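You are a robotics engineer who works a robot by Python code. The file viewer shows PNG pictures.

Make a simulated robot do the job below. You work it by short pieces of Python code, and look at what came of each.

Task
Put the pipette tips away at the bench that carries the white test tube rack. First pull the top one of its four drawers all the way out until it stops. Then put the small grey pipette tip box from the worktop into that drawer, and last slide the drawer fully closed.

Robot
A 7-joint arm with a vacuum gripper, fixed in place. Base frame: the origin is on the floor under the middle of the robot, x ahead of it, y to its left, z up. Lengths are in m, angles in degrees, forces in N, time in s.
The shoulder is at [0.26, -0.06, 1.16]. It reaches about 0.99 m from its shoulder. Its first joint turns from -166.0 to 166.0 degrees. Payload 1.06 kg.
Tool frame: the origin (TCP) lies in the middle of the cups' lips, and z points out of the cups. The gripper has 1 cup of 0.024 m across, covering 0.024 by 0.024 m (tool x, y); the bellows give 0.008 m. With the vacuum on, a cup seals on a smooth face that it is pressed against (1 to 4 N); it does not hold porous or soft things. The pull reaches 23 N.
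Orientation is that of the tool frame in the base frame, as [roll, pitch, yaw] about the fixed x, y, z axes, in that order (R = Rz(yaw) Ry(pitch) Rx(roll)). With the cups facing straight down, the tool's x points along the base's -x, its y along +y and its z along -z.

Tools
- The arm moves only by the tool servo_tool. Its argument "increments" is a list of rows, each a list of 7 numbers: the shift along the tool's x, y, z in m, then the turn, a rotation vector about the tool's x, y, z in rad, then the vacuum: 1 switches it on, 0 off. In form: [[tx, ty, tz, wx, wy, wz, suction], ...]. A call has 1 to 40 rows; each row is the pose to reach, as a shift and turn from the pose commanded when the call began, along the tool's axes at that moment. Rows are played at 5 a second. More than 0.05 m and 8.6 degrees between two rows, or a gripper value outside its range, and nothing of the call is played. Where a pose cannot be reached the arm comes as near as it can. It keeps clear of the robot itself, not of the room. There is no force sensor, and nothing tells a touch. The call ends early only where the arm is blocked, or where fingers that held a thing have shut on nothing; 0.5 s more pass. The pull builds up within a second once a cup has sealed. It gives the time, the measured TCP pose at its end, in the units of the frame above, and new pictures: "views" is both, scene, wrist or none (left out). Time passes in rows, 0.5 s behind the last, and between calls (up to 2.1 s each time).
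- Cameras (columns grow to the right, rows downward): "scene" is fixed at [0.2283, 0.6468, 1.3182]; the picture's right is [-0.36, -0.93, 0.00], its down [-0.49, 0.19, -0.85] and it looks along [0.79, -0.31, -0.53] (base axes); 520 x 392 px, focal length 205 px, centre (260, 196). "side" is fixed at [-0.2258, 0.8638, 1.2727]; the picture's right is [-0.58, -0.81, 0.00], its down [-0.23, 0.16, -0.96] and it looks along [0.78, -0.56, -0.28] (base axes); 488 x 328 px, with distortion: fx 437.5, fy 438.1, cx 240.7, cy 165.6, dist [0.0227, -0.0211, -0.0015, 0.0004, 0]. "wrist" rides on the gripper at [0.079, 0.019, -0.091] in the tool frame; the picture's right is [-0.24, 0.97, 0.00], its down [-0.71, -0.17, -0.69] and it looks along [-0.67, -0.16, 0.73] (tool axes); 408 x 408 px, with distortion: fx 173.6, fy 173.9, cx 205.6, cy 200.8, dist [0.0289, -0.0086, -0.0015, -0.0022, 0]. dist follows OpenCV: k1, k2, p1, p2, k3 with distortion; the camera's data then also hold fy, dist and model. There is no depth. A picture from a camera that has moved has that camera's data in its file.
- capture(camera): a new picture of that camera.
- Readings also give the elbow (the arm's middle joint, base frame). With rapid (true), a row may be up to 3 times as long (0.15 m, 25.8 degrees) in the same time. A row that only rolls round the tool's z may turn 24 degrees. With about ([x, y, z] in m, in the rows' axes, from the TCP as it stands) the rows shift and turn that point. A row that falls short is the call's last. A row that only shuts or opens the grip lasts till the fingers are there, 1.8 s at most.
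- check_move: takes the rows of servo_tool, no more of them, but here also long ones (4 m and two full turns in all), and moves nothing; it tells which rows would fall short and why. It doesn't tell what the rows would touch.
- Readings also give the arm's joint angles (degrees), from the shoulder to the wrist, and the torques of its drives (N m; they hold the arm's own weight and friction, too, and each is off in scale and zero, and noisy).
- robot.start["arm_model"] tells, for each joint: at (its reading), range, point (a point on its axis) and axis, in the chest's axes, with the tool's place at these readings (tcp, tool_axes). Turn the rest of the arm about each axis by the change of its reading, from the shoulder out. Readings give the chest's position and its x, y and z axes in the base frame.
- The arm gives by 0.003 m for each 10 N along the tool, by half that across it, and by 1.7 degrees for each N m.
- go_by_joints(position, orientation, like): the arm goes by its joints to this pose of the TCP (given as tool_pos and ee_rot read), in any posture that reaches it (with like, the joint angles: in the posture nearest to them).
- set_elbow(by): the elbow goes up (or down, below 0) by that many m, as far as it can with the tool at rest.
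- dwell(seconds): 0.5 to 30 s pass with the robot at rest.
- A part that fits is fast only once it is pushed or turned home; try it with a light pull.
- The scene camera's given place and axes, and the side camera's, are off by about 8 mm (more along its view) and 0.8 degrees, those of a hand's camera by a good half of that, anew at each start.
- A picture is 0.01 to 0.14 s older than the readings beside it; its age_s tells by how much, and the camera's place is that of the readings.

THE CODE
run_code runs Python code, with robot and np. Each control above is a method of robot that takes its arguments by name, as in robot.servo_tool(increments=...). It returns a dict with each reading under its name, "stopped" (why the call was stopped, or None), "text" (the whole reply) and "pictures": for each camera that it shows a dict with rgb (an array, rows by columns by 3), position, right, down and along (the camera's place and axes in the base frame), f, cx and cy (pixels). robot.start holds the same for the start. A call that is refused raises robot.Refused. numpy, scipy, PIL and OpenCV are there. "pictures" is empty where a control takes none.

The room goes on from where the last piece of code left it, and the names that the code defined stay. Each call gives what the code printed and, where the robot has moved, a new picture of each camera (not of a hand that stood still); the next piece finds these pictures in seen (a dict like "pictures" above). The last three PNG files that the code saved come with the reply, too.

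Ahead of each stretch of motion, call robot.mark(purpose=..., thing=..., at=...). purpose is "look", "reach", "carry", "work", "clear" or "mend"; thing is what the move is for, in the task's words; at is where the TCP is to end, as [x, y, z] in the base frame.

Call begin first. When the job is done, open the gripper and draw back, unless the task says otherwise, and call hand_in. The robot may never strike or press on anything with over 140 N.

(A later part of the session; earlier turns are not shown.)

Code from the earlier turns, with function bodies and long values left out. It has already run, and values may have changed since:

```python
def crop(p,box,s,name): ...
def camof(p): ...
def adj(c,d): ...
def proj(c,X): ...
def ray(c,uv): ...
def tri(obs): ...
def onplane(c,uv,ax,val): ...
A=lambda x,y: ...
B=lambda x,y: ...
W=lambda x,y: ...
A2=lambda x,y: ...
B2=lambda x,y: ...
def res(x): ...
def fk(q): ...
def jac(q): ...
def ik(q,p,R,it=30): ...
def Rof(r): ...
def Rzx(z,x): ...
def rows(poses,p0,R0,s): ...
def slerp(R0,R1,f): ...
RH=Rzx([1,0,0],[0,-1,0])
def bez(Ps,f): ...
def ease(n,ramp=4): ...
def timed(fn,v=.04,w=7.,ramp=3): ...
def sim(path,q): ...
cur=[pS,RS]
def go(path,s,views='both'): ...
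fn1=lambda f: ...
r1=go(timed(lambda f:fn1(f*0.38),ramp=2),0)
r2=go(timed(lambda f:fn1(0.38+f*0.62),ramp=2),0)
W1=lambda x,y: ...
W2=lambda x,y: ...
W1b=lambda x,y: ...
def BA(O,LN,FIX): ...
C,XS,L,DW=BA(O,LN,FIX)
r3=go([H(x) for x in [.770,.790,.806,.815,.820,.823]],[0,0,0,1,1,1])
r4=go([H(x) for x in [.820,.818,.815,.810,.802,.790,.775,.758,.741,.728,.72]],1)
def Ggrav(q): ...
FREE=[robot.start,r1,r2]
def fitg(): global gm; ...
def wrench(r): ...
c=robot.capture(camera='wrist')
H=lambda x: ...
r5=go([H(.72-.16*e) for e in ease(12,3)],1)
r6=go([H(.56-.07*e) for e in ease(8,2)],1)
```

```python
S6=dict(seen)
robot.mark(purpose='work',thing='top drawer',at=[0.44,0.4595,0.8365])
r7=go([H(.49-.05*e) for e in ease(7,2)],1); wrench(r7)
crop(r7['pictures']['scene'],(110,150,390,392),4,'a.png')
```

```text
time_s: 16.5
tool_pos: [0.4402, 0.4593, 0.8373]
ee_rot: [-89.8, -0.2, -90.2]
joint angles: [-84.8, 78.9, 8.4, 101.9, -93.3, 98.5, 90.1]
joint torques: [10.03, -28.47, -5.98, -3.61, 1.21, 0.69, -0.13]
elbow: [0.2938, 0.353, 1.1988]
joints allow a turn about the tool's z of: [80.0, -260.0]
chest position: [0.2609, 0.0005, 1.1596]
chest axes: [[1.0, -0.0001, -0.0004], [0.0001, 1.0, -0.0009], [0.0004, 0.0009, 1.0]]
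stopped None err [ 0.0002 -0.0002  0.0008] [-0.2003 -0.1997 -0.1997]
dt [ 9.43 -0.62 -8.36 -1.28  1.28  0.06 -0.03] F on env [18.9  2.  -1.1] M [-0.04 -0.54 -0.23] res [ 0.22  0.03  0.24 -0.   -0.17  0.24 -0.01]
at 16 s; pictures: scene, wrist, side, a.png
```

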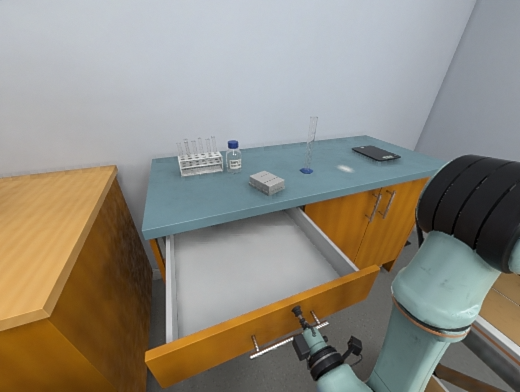

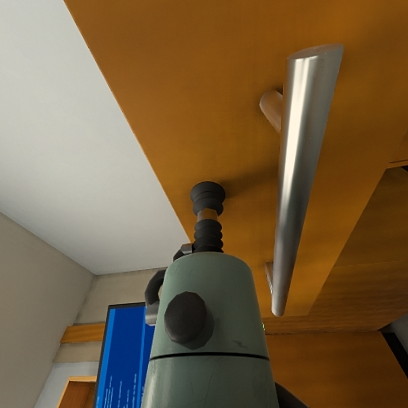

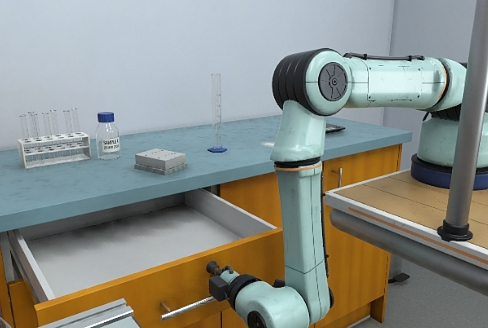

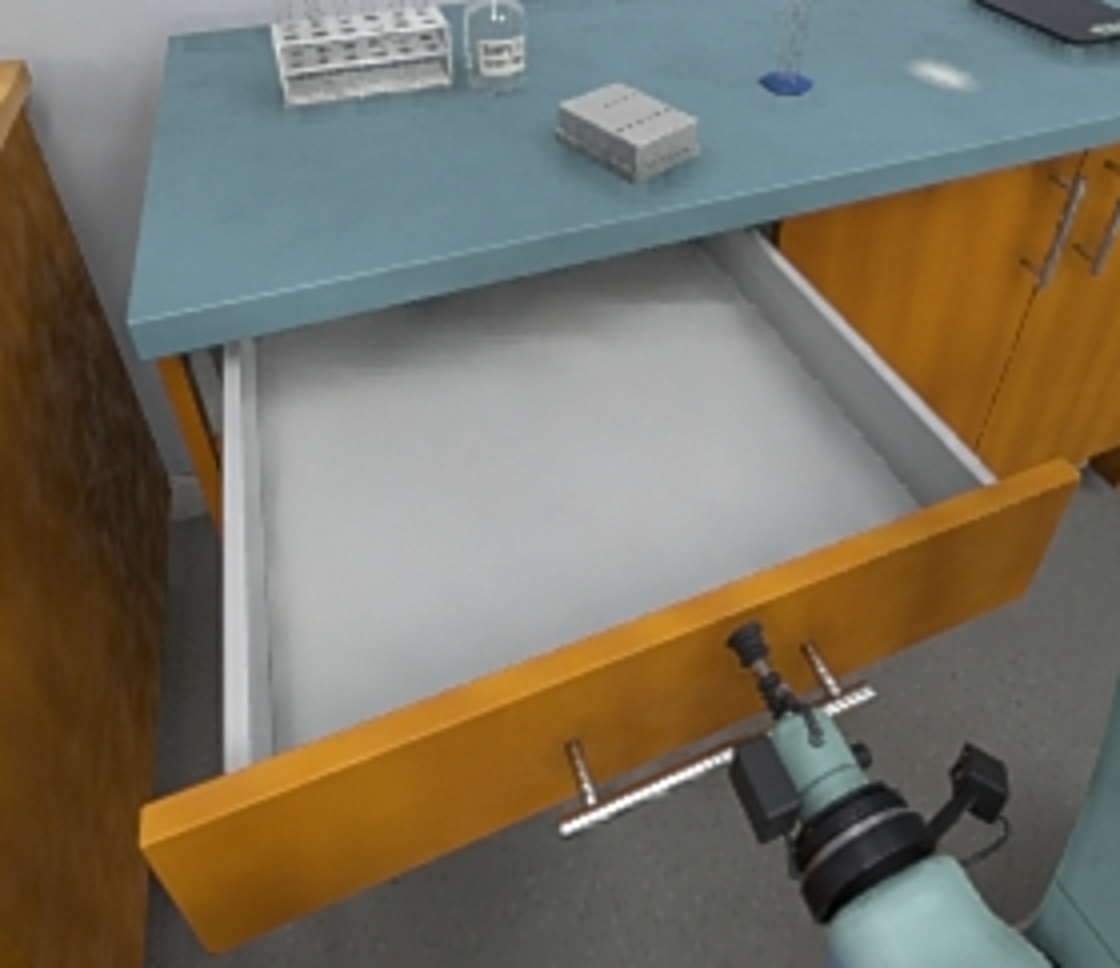

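```python
S7=dict(seen)
robot.mark(purpose='work',thing='top drawer',at=[0.41,0.4595,0.8365])
r8=go([H(.44-.03*e) for e in ease(6,2)],1); wrench(r8)
crop(r8['pictures']['scene'],(110,150,410,392),4,'a.png')
crop(robot.capture(camera='side')['pictures']['side'],(0,160,310,328),4,'b.png')
```

```text
time_s: 17.9
tool_pos: [0.41, 0.4576, 0.837]
ee_rot: [-89.8, -0.2, -90.3]
joint angles: [-89.4, 78.9, 7.5, 101.5, -88.8, 97.6, 90.2]
joint torques: [9.96, -28.44, -6.37, -3.95, 0.97, 0.93, -0.16]
elbow: [0.2573, 0.3526, 1.2003]
joints allow a turn about the tool's z of: [80.0, -260.0]
chest position: [0.2609, 0.0005, 1.1596]
chest axes: [[1.0, 0.0, -0.0004], [0.0, 1.0, -0.0009], [0.0004, 0.0009, 1.0]]
stopped None err [-0.     -0.0019  0.0005] [-0.2005 -0.1995 -0.2997]
dt [ 9.36 -0.57 -8.49 -1.6   1.02  0.3  -0.06] F on env [18.7  4.8 -2. ] M [-0.06 -0.88 -0.58] res [ 0.16  0.02  0.18  0.   -0.12  0.18  0.  ]
at 18 s; pictures: scene, wrist, side, a.png, b.png
```

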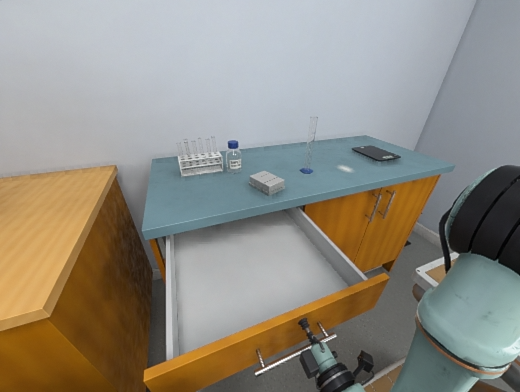

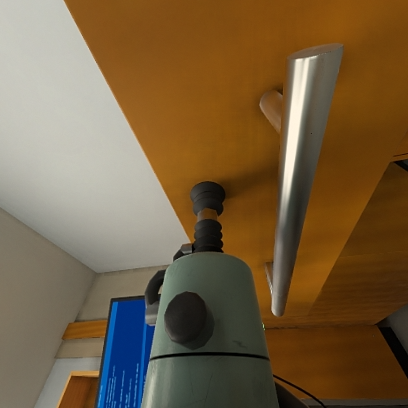

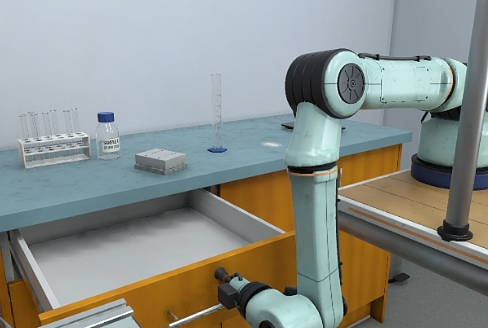

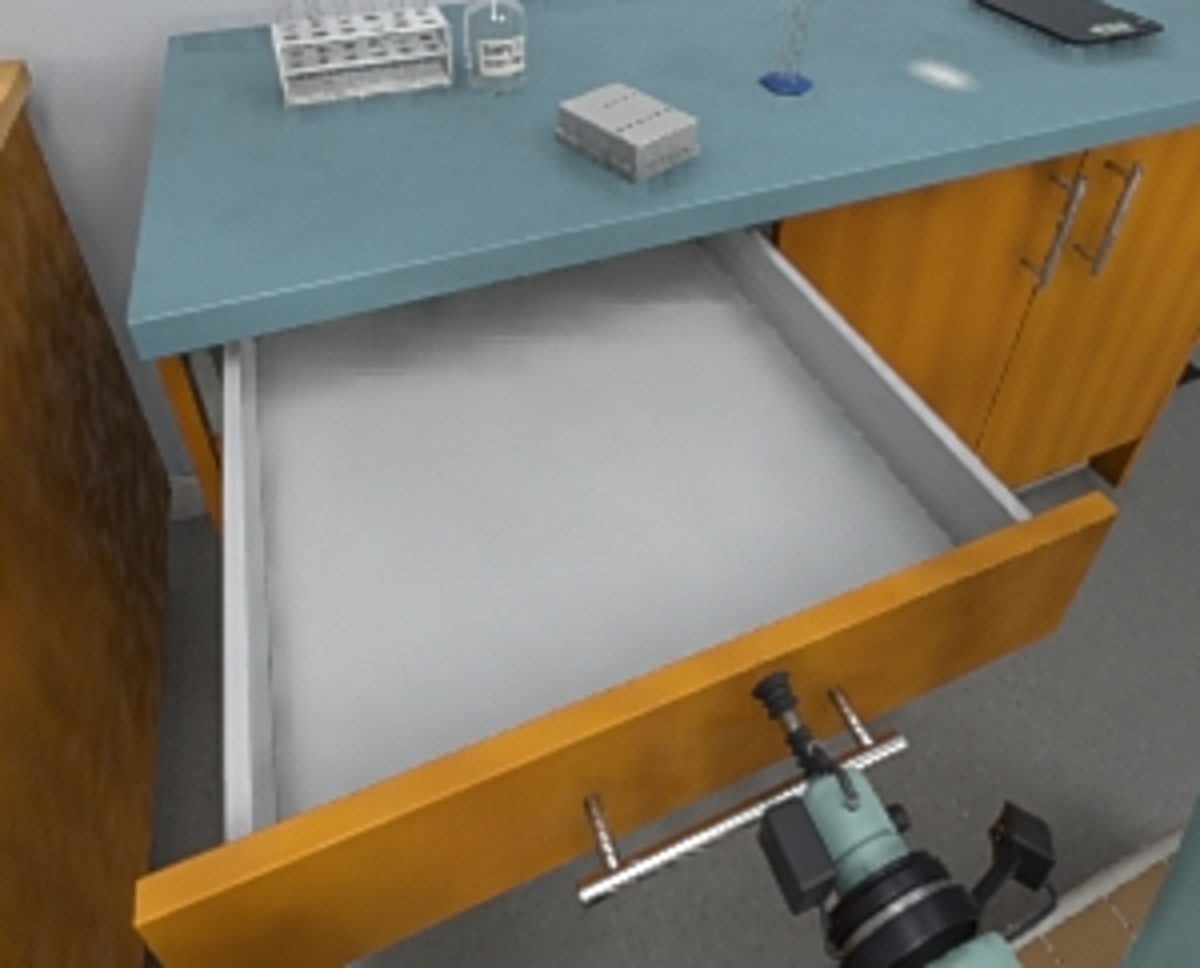

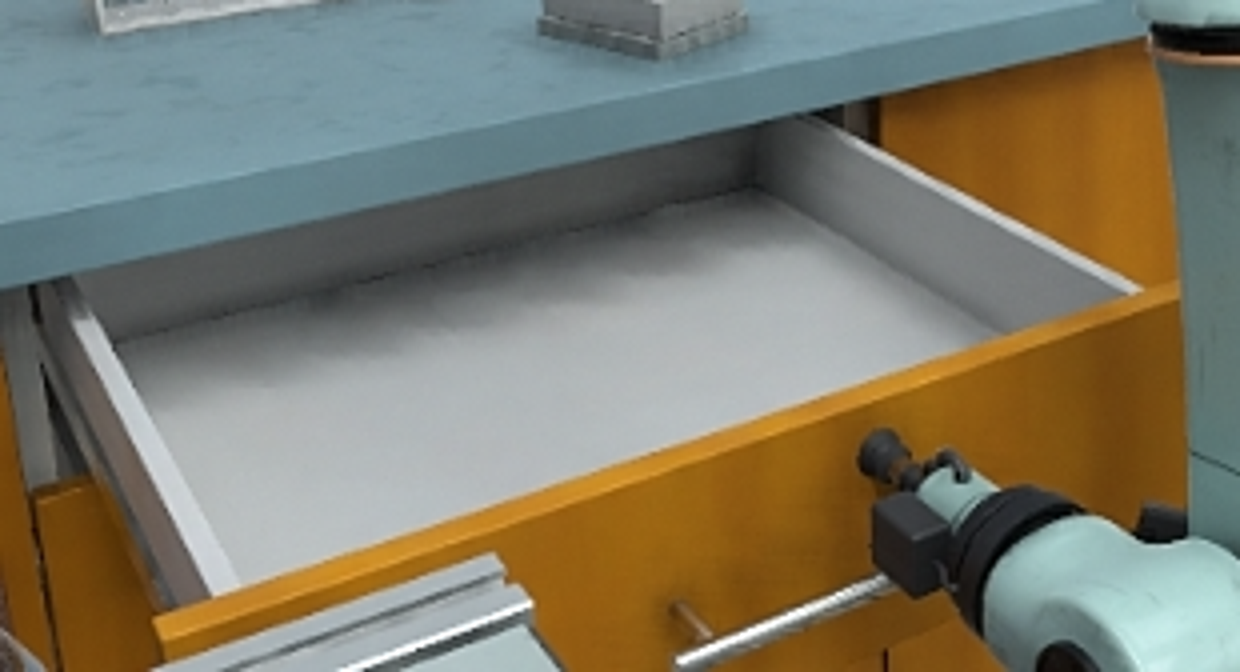

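```python
S8=dict(seen)
def line3(obs,ax):
    o=[i for i in range(3) if i!=ax];Am=[];b=[]
    for c,uv in obs:
        d=ray(c,uv)[o];n=np.array([-d[1],d[0]]);n/=np.linalg.norm(n);Am.append(n);b.append(n@c['t'][o])
    x=np.linalg.lstsq(np.array(Am),np.array(b),rcond=None)[0];return x,np.array(Am)@x-b
sc=lambda x,y:(C['scene'],(110+x/4,150+y/4)); si=lambda x,y:(C['side'],(x/4,160+y/4))
print('floor/right wall',line3([sc(700,245),sc(955,545),si(757,186),si(1003,335)],0))
print('right wall top inner',line3([sc(746,232),sc(1015,521),si(800,117),si(1125,294)],0))
print('left wall top inner',line3([sc(240,345),sc(252,830),si(97,320),si(240,585)],0))
print('floor/back wall', [onplane(*si(757,186),2,z) for z in (.74,.75,.76,.77)])
for z in (.74,.75,.76,.77): print(z,onplane(*sc(955,545),2,z)[1],onplane(*si(1003,335),2,z)[1],onplane(*sc(277,815),2,z)[1])
print('front top',onplane(*sc(136,922),0,.41),onplane(*sc(1118,512),0,.41),onplane(*si(163,640),0,.41))
print(robot.check_move(increments=rows([H(x) for x in (.39,.37,.35,.33,.31,.29)],cur[0],cur[1],1))['text'])
```

```text
floor/right wall (array([0.2455, 0.7606]), array([-0.0008,  0.0008, -0.0006,  0.0006]))
right wall top inner (array([0.2475, 0.8381]), array([ 0.0009, -0.0009,  0.0012, -0.0012]))
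left wall top inner (array([0.738 , 0.8347]), array([ 0.0007, -0.0007,  0.0002, -0.0002]))
floor/back wall [array([0.9688, 0.2215, 0.74  ]), array([0.9464, 0.2336, 0.75  ]), array([0.924 , 0.2456, 0.76  ]), array([0.9016, 0.2577, 0.77  ])]
0.74 0.22972353410761004 0.21967077283183412 0.7417860024713888
0.75 0.23691294960583714 0.2317694128703114 0.7402095335126544
0.76 0.24410236510406425 0.24386805290878877 0.73863306455392
0.77 0.25129178060229135 0.25596669294726604 0.7370565955951855
front top [0.41   0.7781 0.8742] [0.41   0.2056 0.8685] [0.41   0.7801 0.8671]
every row is in reach
at 18 s; pictures: scene, wrist, side
```

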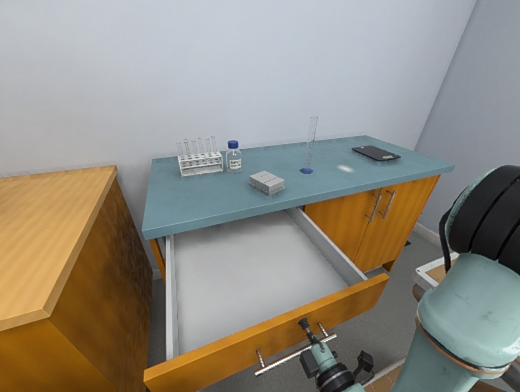

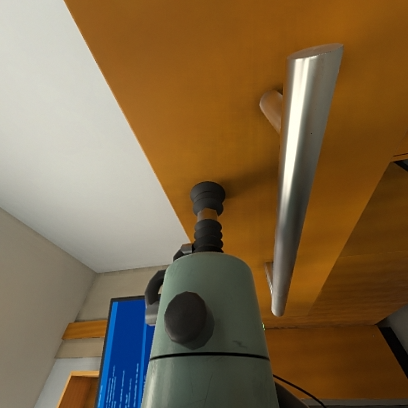

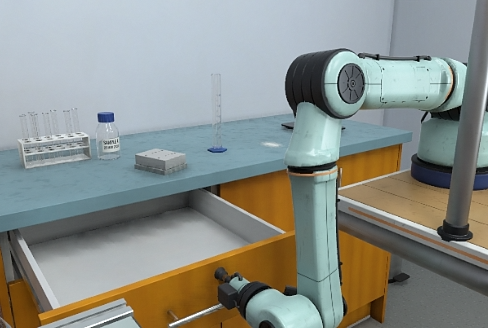

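```python
robot.mark(purpose='work',thing='top drawer',at=[0.385,0.4595,0.8365])
r9=go([H(.41-.025*e) for e in ease(6,2)],1); wrench(r9)
crop(r9['pictures']['scene'],(110,150,410,392),4,'a.png')
crop(robot.capture(camera='side')['pictures']['side'],(0,160,310,328),4,'b.png')
```

```text
time_s: 19.5
tool_pos: [0.3862, 0.4593, 0.8366]
ee_rot: [-89.8, -0.2, -90.3]
joint angles: [-92.6, 78.9, 7.5, 100.9, -85.7, 97.6, 90.1]
joint torques: [9.63, -28.99, -6.35, -3.42, 0.89, 0.75, -0.14]
elbow: [0.2339, 0.3525, 1.2007]
joints allow a turn about the tool's z of: [80.0, -260.0]
chest position: [0.2608, 0.0004, 1.1596]
chest axes: [[1.0, -0.0001, -0.0004], [0.0001, 1.0, -0.0009], [0.0004, 0.0009, 1.0]]
stopped None err [ 0.0012 -0.0002  0.0001] [-0.2005 -0.1995 -0.2997]
dt [ 9.03 -1.05 -8.42 -1.    0.95  0.12 -0.04] F on env [18.5  3.5  0.4] M [-0.02 -0.38 -0.18] res [ 0.29  0.03  0.32  0.   -0.23  0.32  0.02]
at 20 s; pictures: scene, wrist, side, a.png, b.png
```

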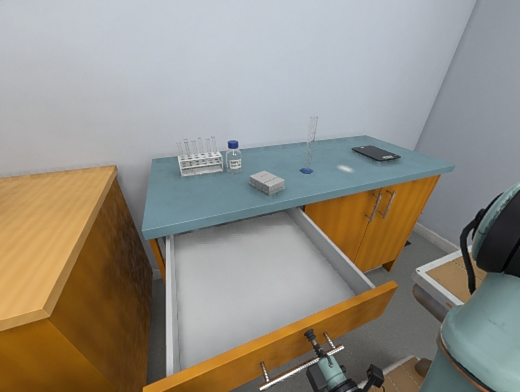

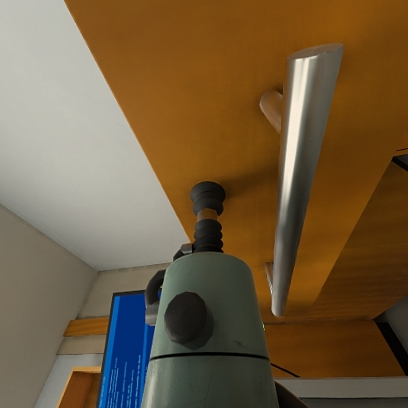

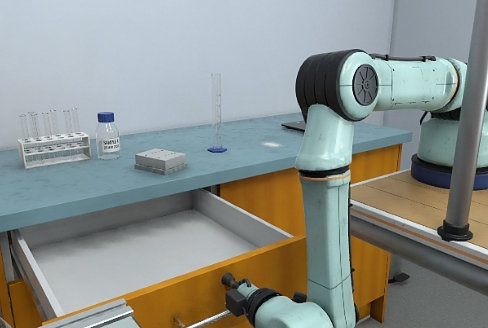

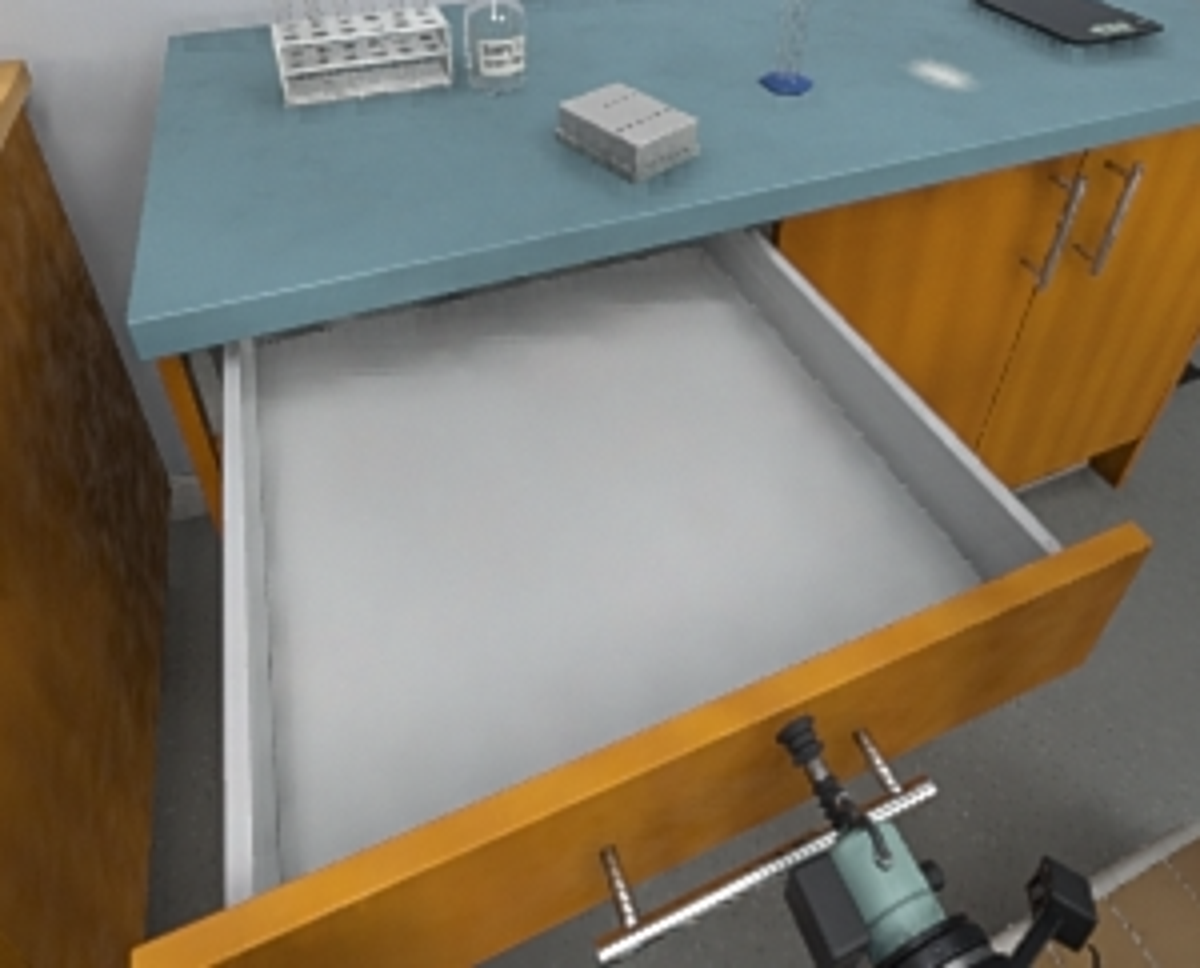

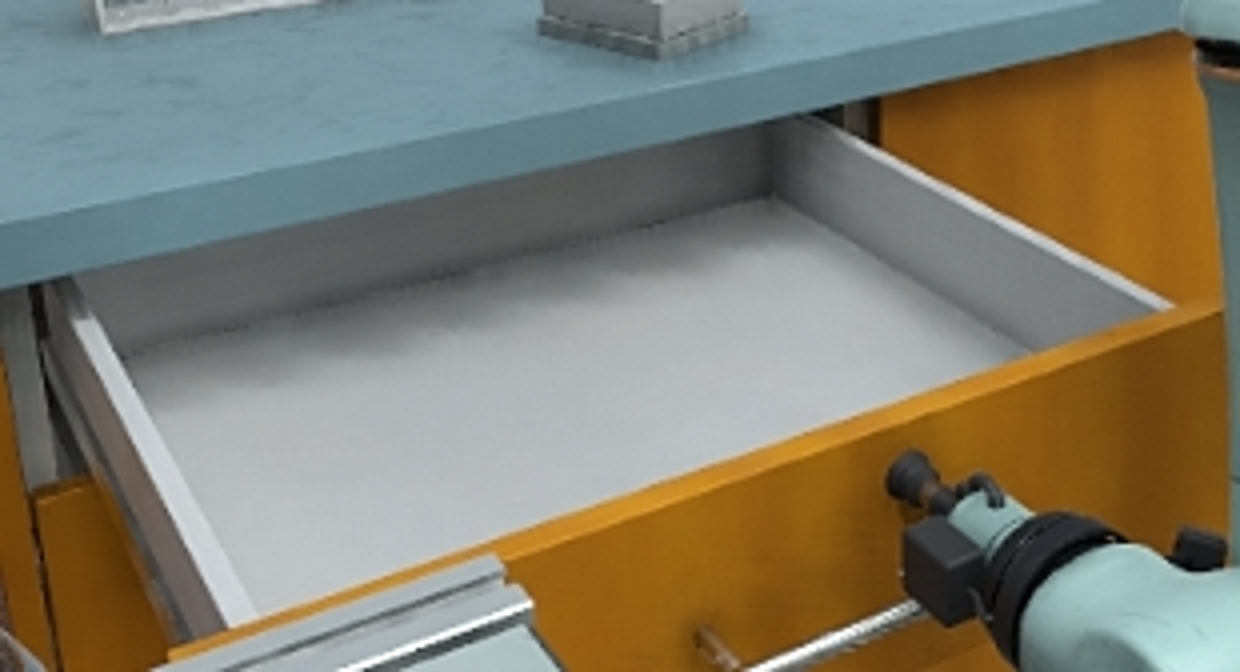

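```python
S9=dict(seen)
robot.mark(purpose='work',thing='top drawer',at=[0.36,0.4595,0.8365])
r10=go([H(.385-.025*e) for e in ease(6,2)],1); wrench(r10)
crop(r10['pictures']['wrist'],(0,0,408,408),3,'a.png')
```

```text
time_s: 21.2
tool_pos: [0.3604, 0.4573, 0.8376]
ee_rot: [-89.8, -0.2, -90.2]
joint angles: [-95.8, 79.0, 7.4, 100.1, -82.7, 97.6, 89.8]
joint torques: [9.68, -28.52, -6.64, -3.14, 0.9, 0.78, -0.16]
elbow: [0.2157, 0.3521, 1.1986]
joints allow a turn about the tool's z of: [80.0, -260.0]
chest position: [0.2608, 0.0004, 1.1596]
chest axes: [[1.0, 0.0, -0.0003], [0.0, 1.0, -0.0009], [0.0003, 0.0009, 1.0]]
stopped None err [ 0.0004 -0.0022  0.0011] [-0.2003 -0.1997 -0.1997]
dt [ 9.08 -0.49 -8.65 -0.64  0.96  0.15 -0.06] F on env [18.5  3.8 -0.2] M [-0.01 -0.57 -0.2 ] res [ 0.34  0.04  0.38  0.01 -0.27  0.37  0.05]
at 21 s; pictures: scene, wrist, side, a.png
```

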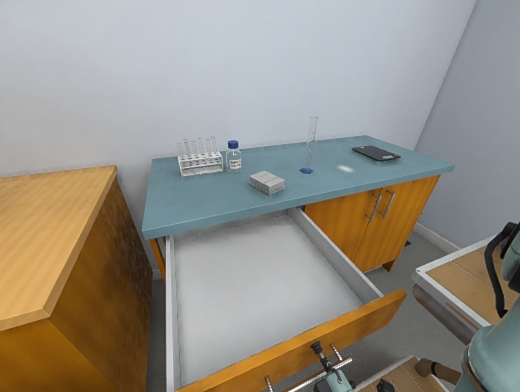

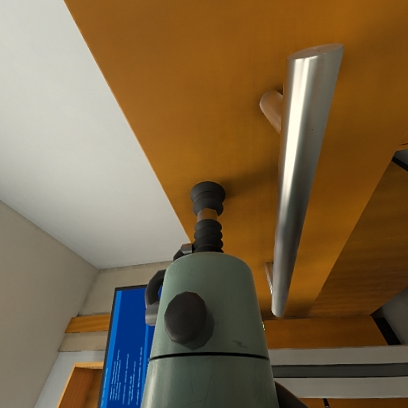

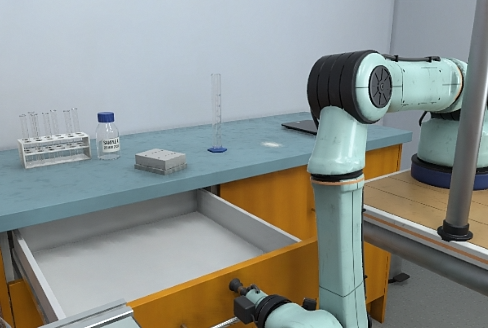

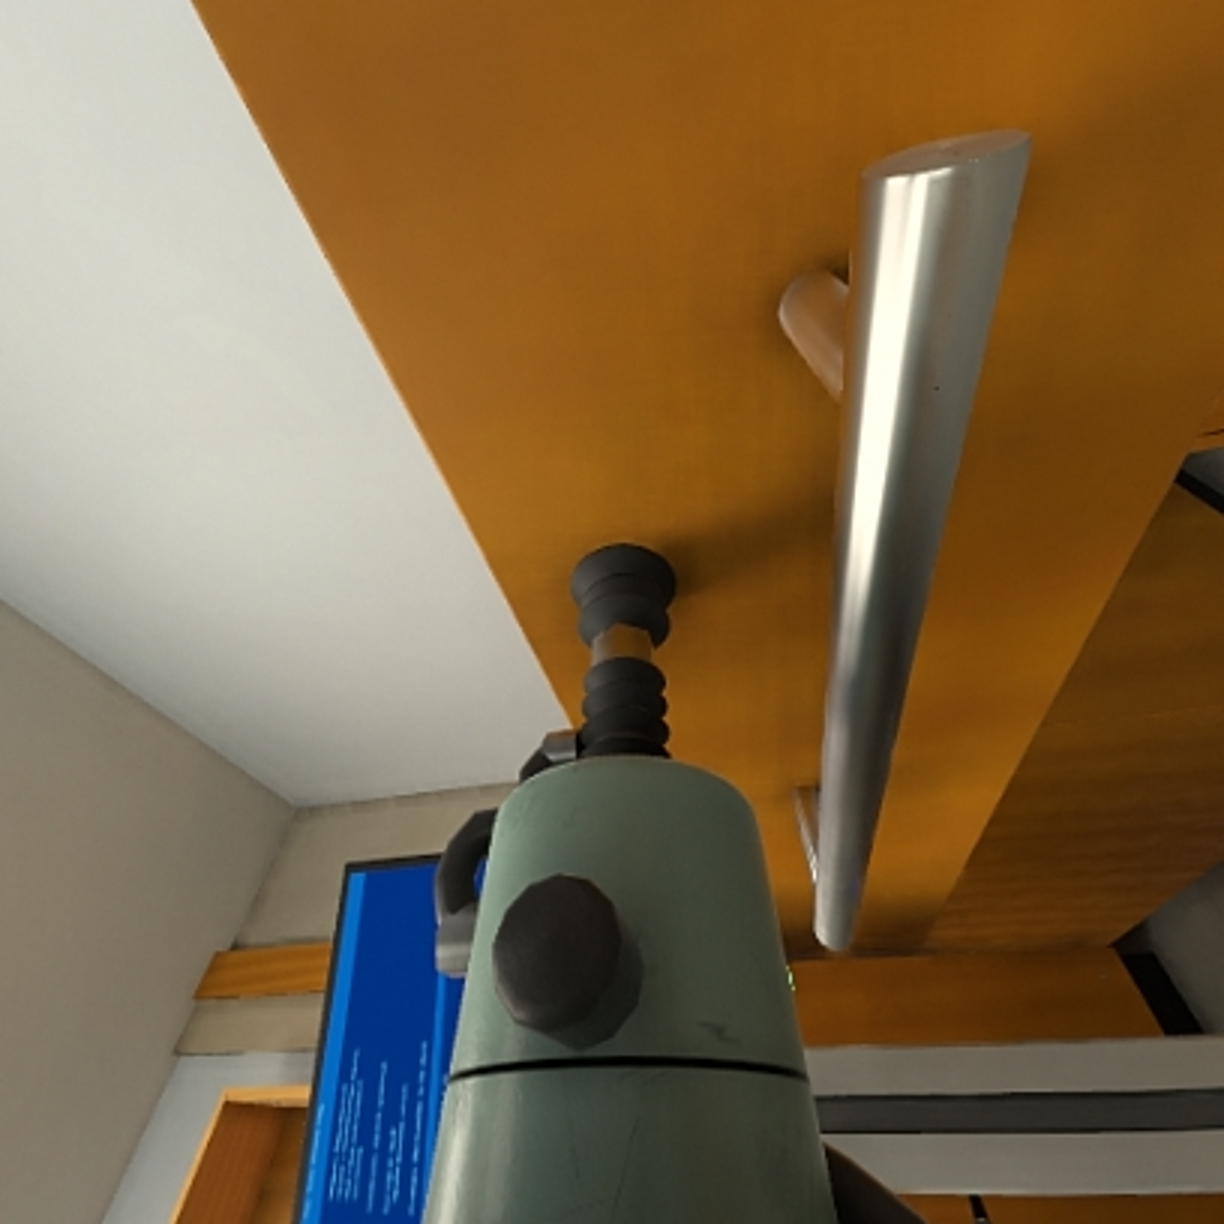

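```python
S10=dict(seen)
wc=lambda r:adj(camof(r['pictures']['wrist']),DW)
for r in (r9,r10):
    im=r['pictures']['wrist']['rgb'].astype(int)
    for u in (290,340,380):
        d=np.diff(im[325:,u,2]); print(u,325+1+np.argmax(d>20),end='; ')
    print()
print(line3([(wc(r9),(340,378)),(wc(r10),(340,347.5))],2))
print(line3([(wc(r9),(340,378)),(wc(r10),(340,347.5)),(C['side'],(124,298))],2))
print(line3([(wc(r10),(340,398)),(C['side'],(133,310))],2))
print('bumper',tri([(C['scene'],A2(385,1165)[1]),(C['side'],B2(378,878)[1])]))
print('shelf leg',[onplane(C['scene'],(424,368),1,y) for y in (.17,.19,.21)])
crop(S10['scene'],(320,230,520,392),5,'a.png')
crop(r9['pictures']['wrist'],(240,280,408,408),6,'b.png')
```

```text
290 380; 340 377; 380 377; 
290 348; 340 348; 380 346; 
(array([0.3039, 0.6674]), array([-0., -0.]))
(array([0.3053, 0.6866]), array([-0.0008,  0.0008, -0.0001]))
(array([0.2652, 0.6895]), array([ 0., -0.]))
bumper [0.3463 0.2103 0.9059]
shelf leg [array([0.2617, 0.17  , 0.6778]), array([0.2599, 0.19  , 0.7048]), array([0.258 , 0.21  , 0.7317])]
at 21 s; pictures: a.png, b.png
```

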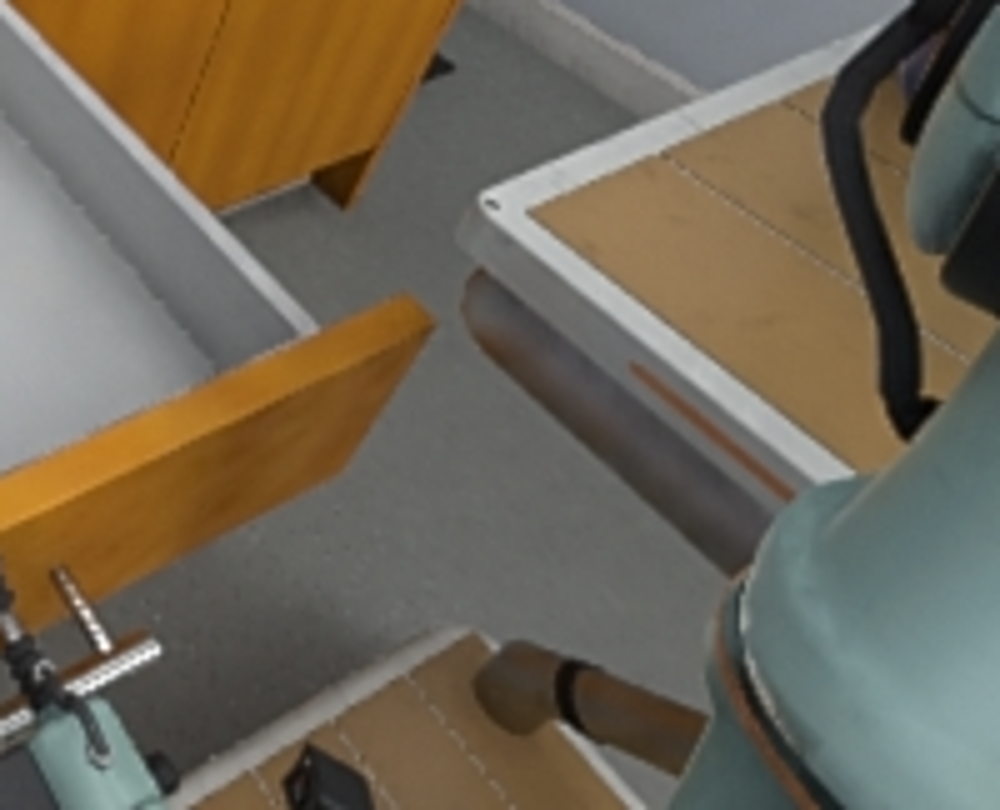

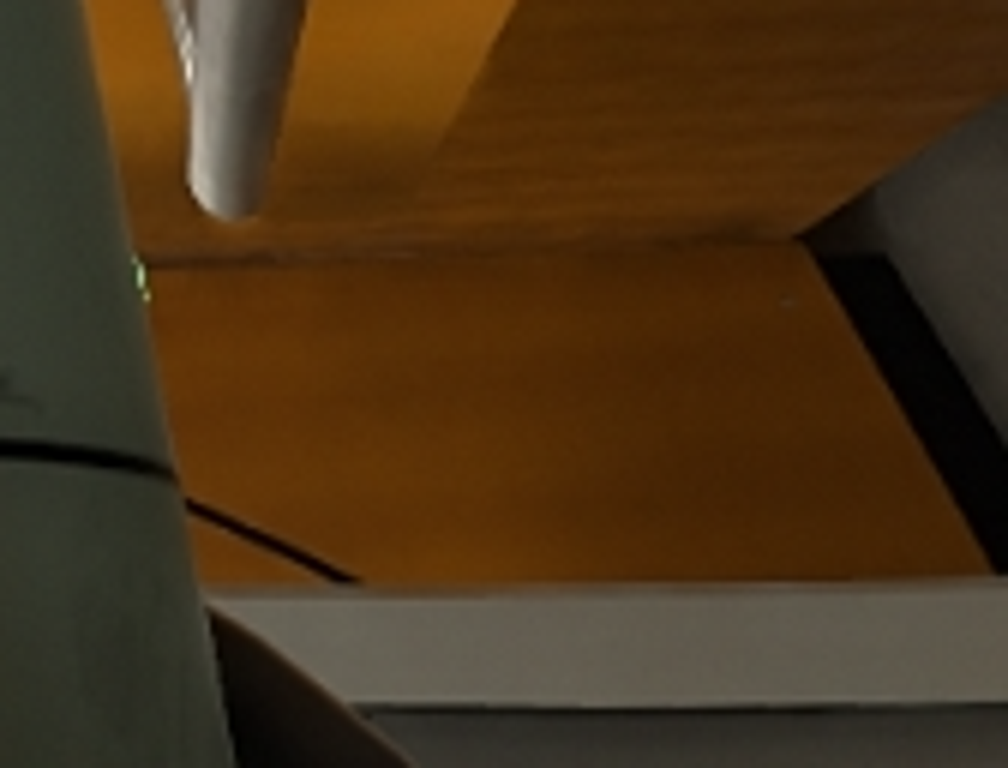

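```python
robot.mark(purpose='work',thing='top drawer',at=[0.34,0.4595,0.8365])
r11=go([H(.36-.02*e) for e in ease(5,2)],1); wrench(r11)
crop(r11['pictures']['wrist'],(0,0,408,408),3,'a.png')
```

```text
time_s: 22.3
tool_pos: [0.3448, 0.459, 0.8375]
ee_rot: [-89.7, -0.2, -90.3]
joint angles: [-97.0, 79.3, 8.2, 99.3, -81.3, 98.5, 89.6]
joint torques: [6.45, -26.37, -2.6, -2.23, 1.03, 0.18, -0.03]
elbow: [0.203, 0.349, 1.1965]
joints allow a turn about the tool's z of: [80.0, -260.0]
chest position: [0.261, 0.0004, 1.1596]
chest axes: [[1.0, -0.0001, -0.0005], [0.0001, 1.0, -0.0008], [0.0005, 0.0008, 1.0]]
stopped None err [ 0.0048 -0.0005  0.001 ] [-0.2008 -0.2995 -0.2995]
dt [ 5.85  1.74 -4.76  0.34  1.1  -0.45  0.07] F on env [11.1  0.8 -3.2] M [ 0.1  -0.39 -0.37] res [ 0.18  0.02  0.2   0.   -0.14  0.19  0.03]
at 22 s; pictures: scene, wrist, side, a.png
```

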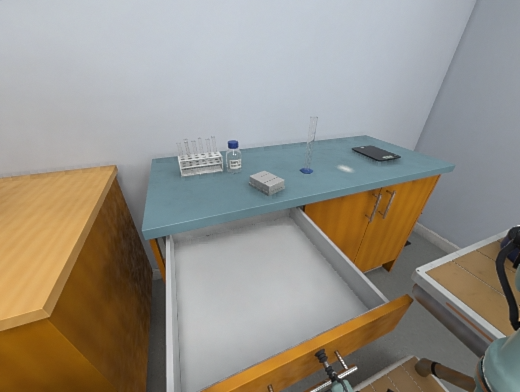

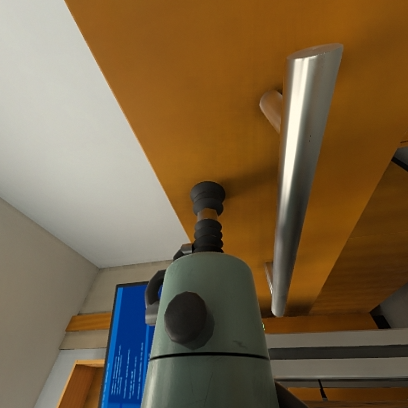

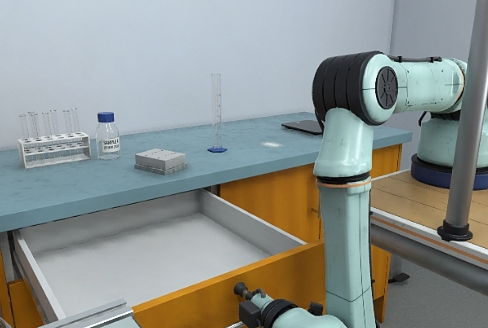

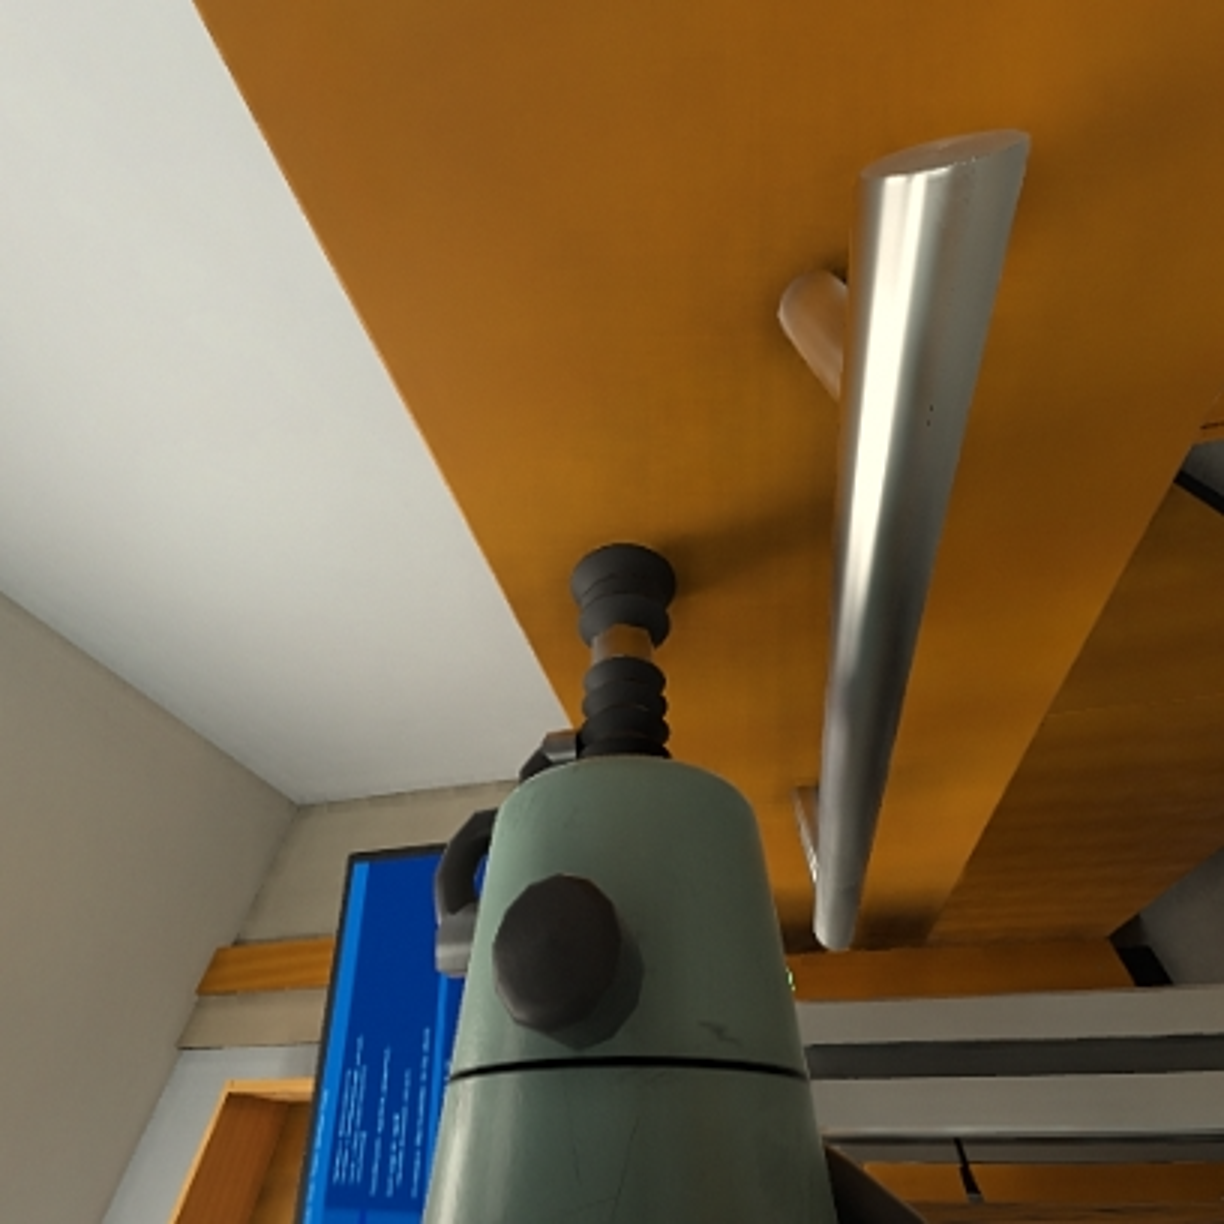

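```python
S11=dict(seen)
robot.mark(purpose='work',thing='top drawer',at=[0.344,0.4595,0.8365])
r12=go([H(.3385),H(.337)],1); wrench(r12)
crop(r12['pictures']['scene'],(320,250,460,360),7,'a.png')
for r in (r10,r11,r12):
    im=r['pictures']['wrist']['rgb'].astype(float)[320:356,300:360,2].mean(1); g=np.maximum(np.diff(im),0); g[g<3]=0; i=np.argmax(g); print(321+(g[max(i-2,0):i+3]*np.arange(len(g))[max(i-2,0):i+3]).sum()/g[max(i-2,0):i+3].sum())
```

```text
time_s: 22.9
tool_pos: [0.3445, 0.459, 0.8375]
ee_rot: [-89.7, -0.1, -90.4]
joint angles: [-97.1, 79.3, 8.2, 99.2, -81.1, 98.6, 89.6]
joint torques: [2.98, -26.34, -0.01, -3.18, 0.32, 0.31, -0.19]
elbow: [0.203, 0.349, 1.1965]
joints allow a turn about the tool's z of: [80.0, -260.0]
chest position: [0.2612, 0.0004, 1.1595]
chest axes: [[1.0, -0.0001, -0.0007], [0.0001, 1.0, -0.0009], [0.0007, 0.0009, 1.0]]
stopped None err [ 0.0075 -0.0005  0.001 ] [-0.101  -0.2996 -0.3997]
dt [ 2.38  1.78 -2.17 -0.6   0.39 -0.32 -0.09] F on env [ 4.1  3.9 -5.4] M [-0.07 -0.9  -0.73] res [ 0.14  0.02  0.16  0.   -0.11  0.15  0.02]
348.2429378531073
331.7808280828083
331.8739457488033
at 23 s; pictures: scene, wrist, side, a.png
```

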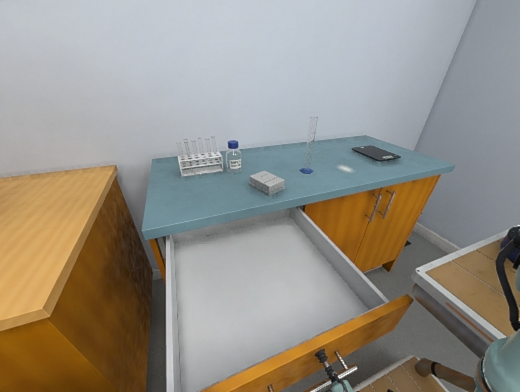

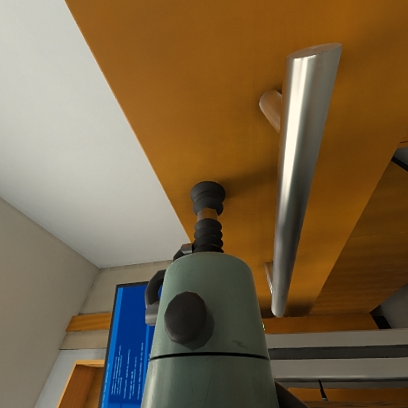

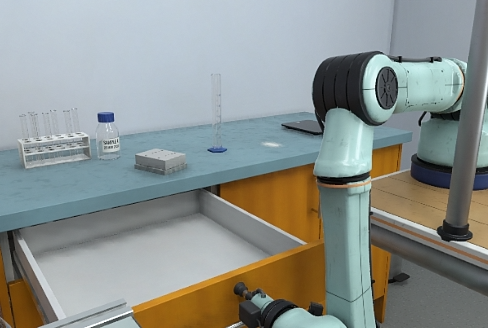

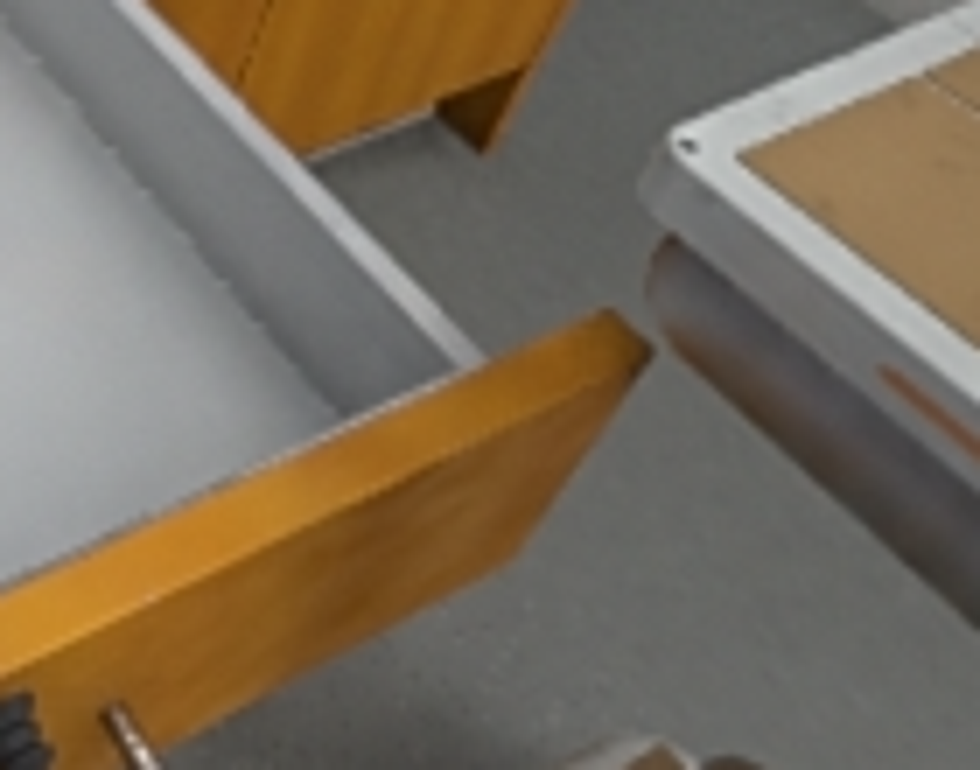

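```python
from scipy.interpolate import CubicSpline, PchipInterpolator
BC=np.mean([XS[k] for k in('bl','bb','br','bf')],0); ul=(XS['bl']+XS['bb']-XS['br']-XS['bf'])/2; print(BC,np.linalg.norm(ul),np.degrees(np.arctan2(ul[1],ul[0]))); ul/=np.linalg.norm(ul)
for d in [(262,453),(680,597),(225,528),(596,663)]:
    X=onplane(C['w1'],W1b(*d)[1],2,BC[2])-BC; print('dot',X@ul,np.cross(ul,X)[2])
print('bottle',onplane(C['side'],B(545,340)[1],2,.909))
def spline(pts):
    pts=np.array(pts,float); s=np.r_[0,np.cumsum(np.linalg.norm(np.diff(pts[:,:3],axis=0),axis=1))]; return PchipInterpolator(s/s[-1],pts)
RD=Rzx([0,0,-1],[0,-1,0])
sp=spline([[.333,.4595,.8365,0],[.329,.4595,.865,0],[.338,.459,.899,0],[.39,.456,.918,0.02],[.48,.448,.94,.12],[.62,.42,.975,.45],[.78,.375,1.005,.85],[.87,.35,1.005,1],[BC[0],BC[1],.98,1]])
fn2=lambda f:(sp(f)[:3],slerp(RH,RD,sp(f)[3]))
path2=[H(.337),H(.336),H(.333)]+timed(fn2,v=.04,ramp=3)
print(len(path2)); sim(path2,r12['joint angles'])
print(robot.check_move(increments=rows(path2+[(BC,RD)],cur[0],cur[1],0))['text'])
```

```text
[0.8997 0.3452 0.9511] 0.11702721369820347 20.160014514066535
dot -0.023566055800264215 -0.033112553462764614
dot -0.026129038602558118 0.0317635619106092
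dot 0.025407952709182308 -0.03328755921223317
dot 0.023439835026124626 0.032457895138156875
bottle [1.1022 0.4284 0.909 ]
24
[0.337 0.46  0.836] [-97.  79.   9.  99. -81.  99.  89.] 0.0 elb [0.2  0.35 1.2 ] wr [0.14 0.46 0.84]
[0.336 0.46  0.836] [-98.  79.   9.  99. -81.  99.  89.] 0.0 elb [0.2  0.35 1.2 ] wr [0.14 0.46 0.84]
[0.333 0.46  0.836] [-98.  80.   9.  99. -81.  99.  89.] 0.0 elb [0.2  0.35 1.2 ] wr [0.13 0.46 0.84]
[0.33  0.46  0.849] [-98.  78.   9. 100. -80.  99.  89.] 0.0 elb [0.2  0.35 1.21] wr [0.13 0.46 0.85]
[0.33  0.459 0.874] [-98.  75.   9. 103. -80.  99.  89.] 0.0 elb [0.2  0.34 1.23] wr [0.13 0.46 0.87]
[0.348 0.458 0.906] [-96.  70.   9. 107. -81.  98.  88.] 0.0 elb [0.21 0.34 1.26] wr [0.15 0.46 0.91]
[0.385 0.456 0.916] [-93.  68.   7. 110. -84.  95.  88.] 0.0 elb [0.23 0.34 1.28] wr [0.19 0.46 0.92]
[0.421 0.454 0.926] [-89.  65.   6. 113. -88.  91.  87.] 0.0 elb [0.26 0.33 1.3 ] wr [0.22 0.45 0.94]
[0.459 0.45  0.935] [-85.  62.   5. 115. -92.  86.  87.] 0.0 elb [0.29 0.32 1.32] wr [0.26 0.45 0.96]
[0.496 0.446 0.944] [-81.  58.   5. 117. -96.  80.  85.] 0.0 elb [0.32 0.31 1.34] wr [0.3  0.45 0.99]
[0.53  0.44  0.953] [ -75.   54.    5.  119. -100.   73.   82.] 0.0 elb [0.35 0.29 1.37] wr [0.34 0.44 1.02]
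[0.56  0.434 0.961] [ -70.   51.    5.  120. -102.   65.   79.] 0.0 elb [0.37 0.27 1.39] wr [0.38 0.43 1.05]
[0.588 0.427 0.968] [ -65.   48.    6.  120. -103.   57.   74.] 0.0 elb [0.39 0.24 1.41] wr [0.42 0.43 1.08]
[0.617 0.421 0.974] [ -60.   45.    7.  119. -102.   50.   68.] 0.0 elb [0.41 0.22 1.42] wr [0.46 0.42 1.1 ]
[0.647 0.413 0.981] [-56.  44.   7. 117. -98.  42.  60.] 0.0 elb [0.43 0.2  1.43] wr [0.51 0.41 1.12]
[0.675 0.406 0.988] [-51.  43.   9. 114. -89.  36.  48.] 0.0 elb [0.45 0.18 1.44] wr [0.56 0.41 1.15]
[0.703 0.398 0.995] [-46.  43.  12. 110. -76.  33.  32.] 0.0 elb [0.47 0.17 1.44] wr [0.6  0.4  1.17]
[0.731 0.389 1.001] [-39.  44.  18. 103. -63.  35.  14.] 0.0 elb [0.5  0.15 1.43] wr [0.65 0.39 1.18]
[0.763 0.38  1.004] [-31.  47.  26.  95. -52.  41.  -2.] 0.0 elb [0.53 0.12 1.41] wr [0.71 0.38 1.19]
[0.799 0.369 1.005] [-25.  52.  33.  85. -45.  49. -14.] 0.0 elb [0.56 0.11 1.39] wr [0.76 0.37 1.2 ]
[0.835 0.359 1.005] [-22.  58.  38.  73. -40.  59. -24.] 0.0 elb [0.59 0.1  1.35] wr [0.82 0.36 1.2 ]
[0.872 0.35  1.005] [-21.  64.  40.  61. -39.  67. -31.] 0.0 elb [0.61 0.1  1.32] wr [0.87 0.35 1.2 ]
[0.892 0.346 0.99 ] [-21.  67.  41.  55. -40.  69. -34.] 0.0 elb [0.62 0.11 1.29] wr [0.89 0.35 1.19]
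[0.9   0.345 0.98 ] [-21.  69.  41.  53. -41.  70. -35.] 0.0 elb [0.62 0.11 1.28] wr [0.9  0.35 1.18]
every row is in reach
at 23 s; pictures: scene, wrist, side
```

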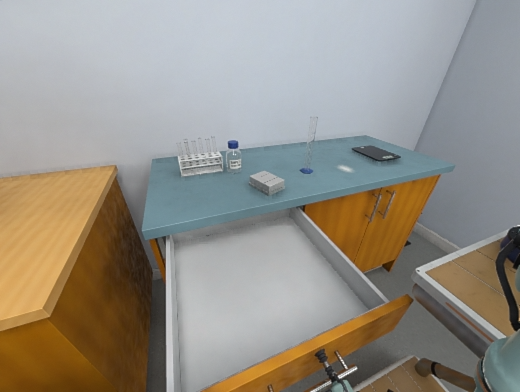

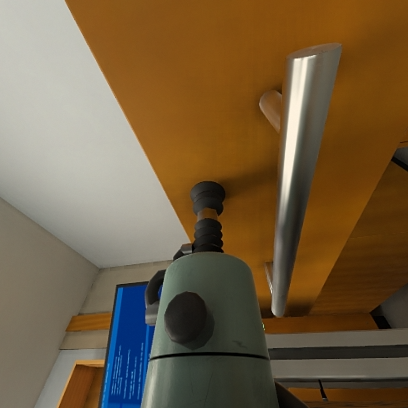

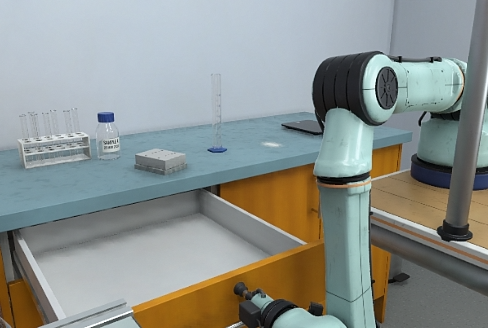

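```python
robot.mark(purpose='clear',thing='top drawer',at=[0.331,0.4595,0.8365])
r13=go([H(.337),H(.335),H(.331)],0); w=wrench(r13)
if abs(r13['tool_pos'][0]-.331)<.003:
    sp=spline([[.331,.4595,.8365,0],[.328,.4595,.868,0],[.337,.459,.903,0],[.39,.456,.93,0.03],[.48,.448,.952,.13],[.62,.42,.98,.45],[.78,.375,1.005,.85],[.87,.35,1.003,1],[BC[0],BC[1],.978,1]])
    robot.mark(purpose='reach',thing='pipette tip box',at=[float(v) for v in BC])
    r14=go(timed(fn2,v=.04,ramp=4),0); wrench(r14)
    crop(r14['pictures']['wrist'],(0,0,408,408),3,'a.png')
```

```text
time_s: 24.4
tool_pos: [0.3317, 0.4587, 0.8371]
ee_rot: [-89.9, -0.2, -90.1]
joint angles: [-99.2, 79.3, 7.5, 98.7, -79.4, 97.8, 89.2]
joint torques: [0.73, -28.33, 1.68, -3.36, -0.05, 0.68, -0.15]
elbow: [0.189, 0.3457, 1.1977]
joints allow a turn about the tool's z of: [80.0, -260.0]
chest position: [0.2611, 0.0005, 1.1595]
chest axes: [[1.0, -0.0001, -0.0006], [0.0001, 1.0, -0.001], [0.0006, 0.001, 1.0]]
stopped None err [ 0.0007 -0.0008  0.0006] [-0.2001 -0.0998 -0.0998]
dt [ 0.13 -0.15 -0.31 -0.72  0.02  0.05 -0.05] F on env [-0.2  2.5 -1.2] M [-0.04 -0.34 -0.47] res [ 0.05  0.01  0.06  0.   -0.04  0.06  0.01]
time_s: 29.7
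tool_pos: [0.8982, 0.3432, 0.9802]
ee_rot: [-179.9, -0.2, -90.0]
joint angles: [-21.3, 68.1, 39.5, 54.5, -39.6, 68.6, -34.8]
joint torques: [0.27, -32.16, 5.78, -8.01, -0.74, 0.11, -0.12]
elbow: [0.619, 0.106, 1.2844]
joints allow a turn about the tool's z of: [230.0, -150.0]
chest position: [0.2612, 0.0007, 1.1596]
chest axes: [[1.0, 0.0, -0.0013], [0.0, 1.0, -0.0005], [0.0013, 0.0005, 1.0]]
stopped None err [-0.0015 -0.002   0.0022] [-0.2    -0.1     0.0002]
dt [-0.33  1.4  -0.5   0.13  0.02  0.1  -0.02] F on env [ 3.4  2.6 -1.8] M [-0.72  0.62 -0.05] res [ 0.06  0.03  0.14  0.03 -0.14  0.03  0.06]
at 30 s; pictures: scene, wrist, side, a.png
```

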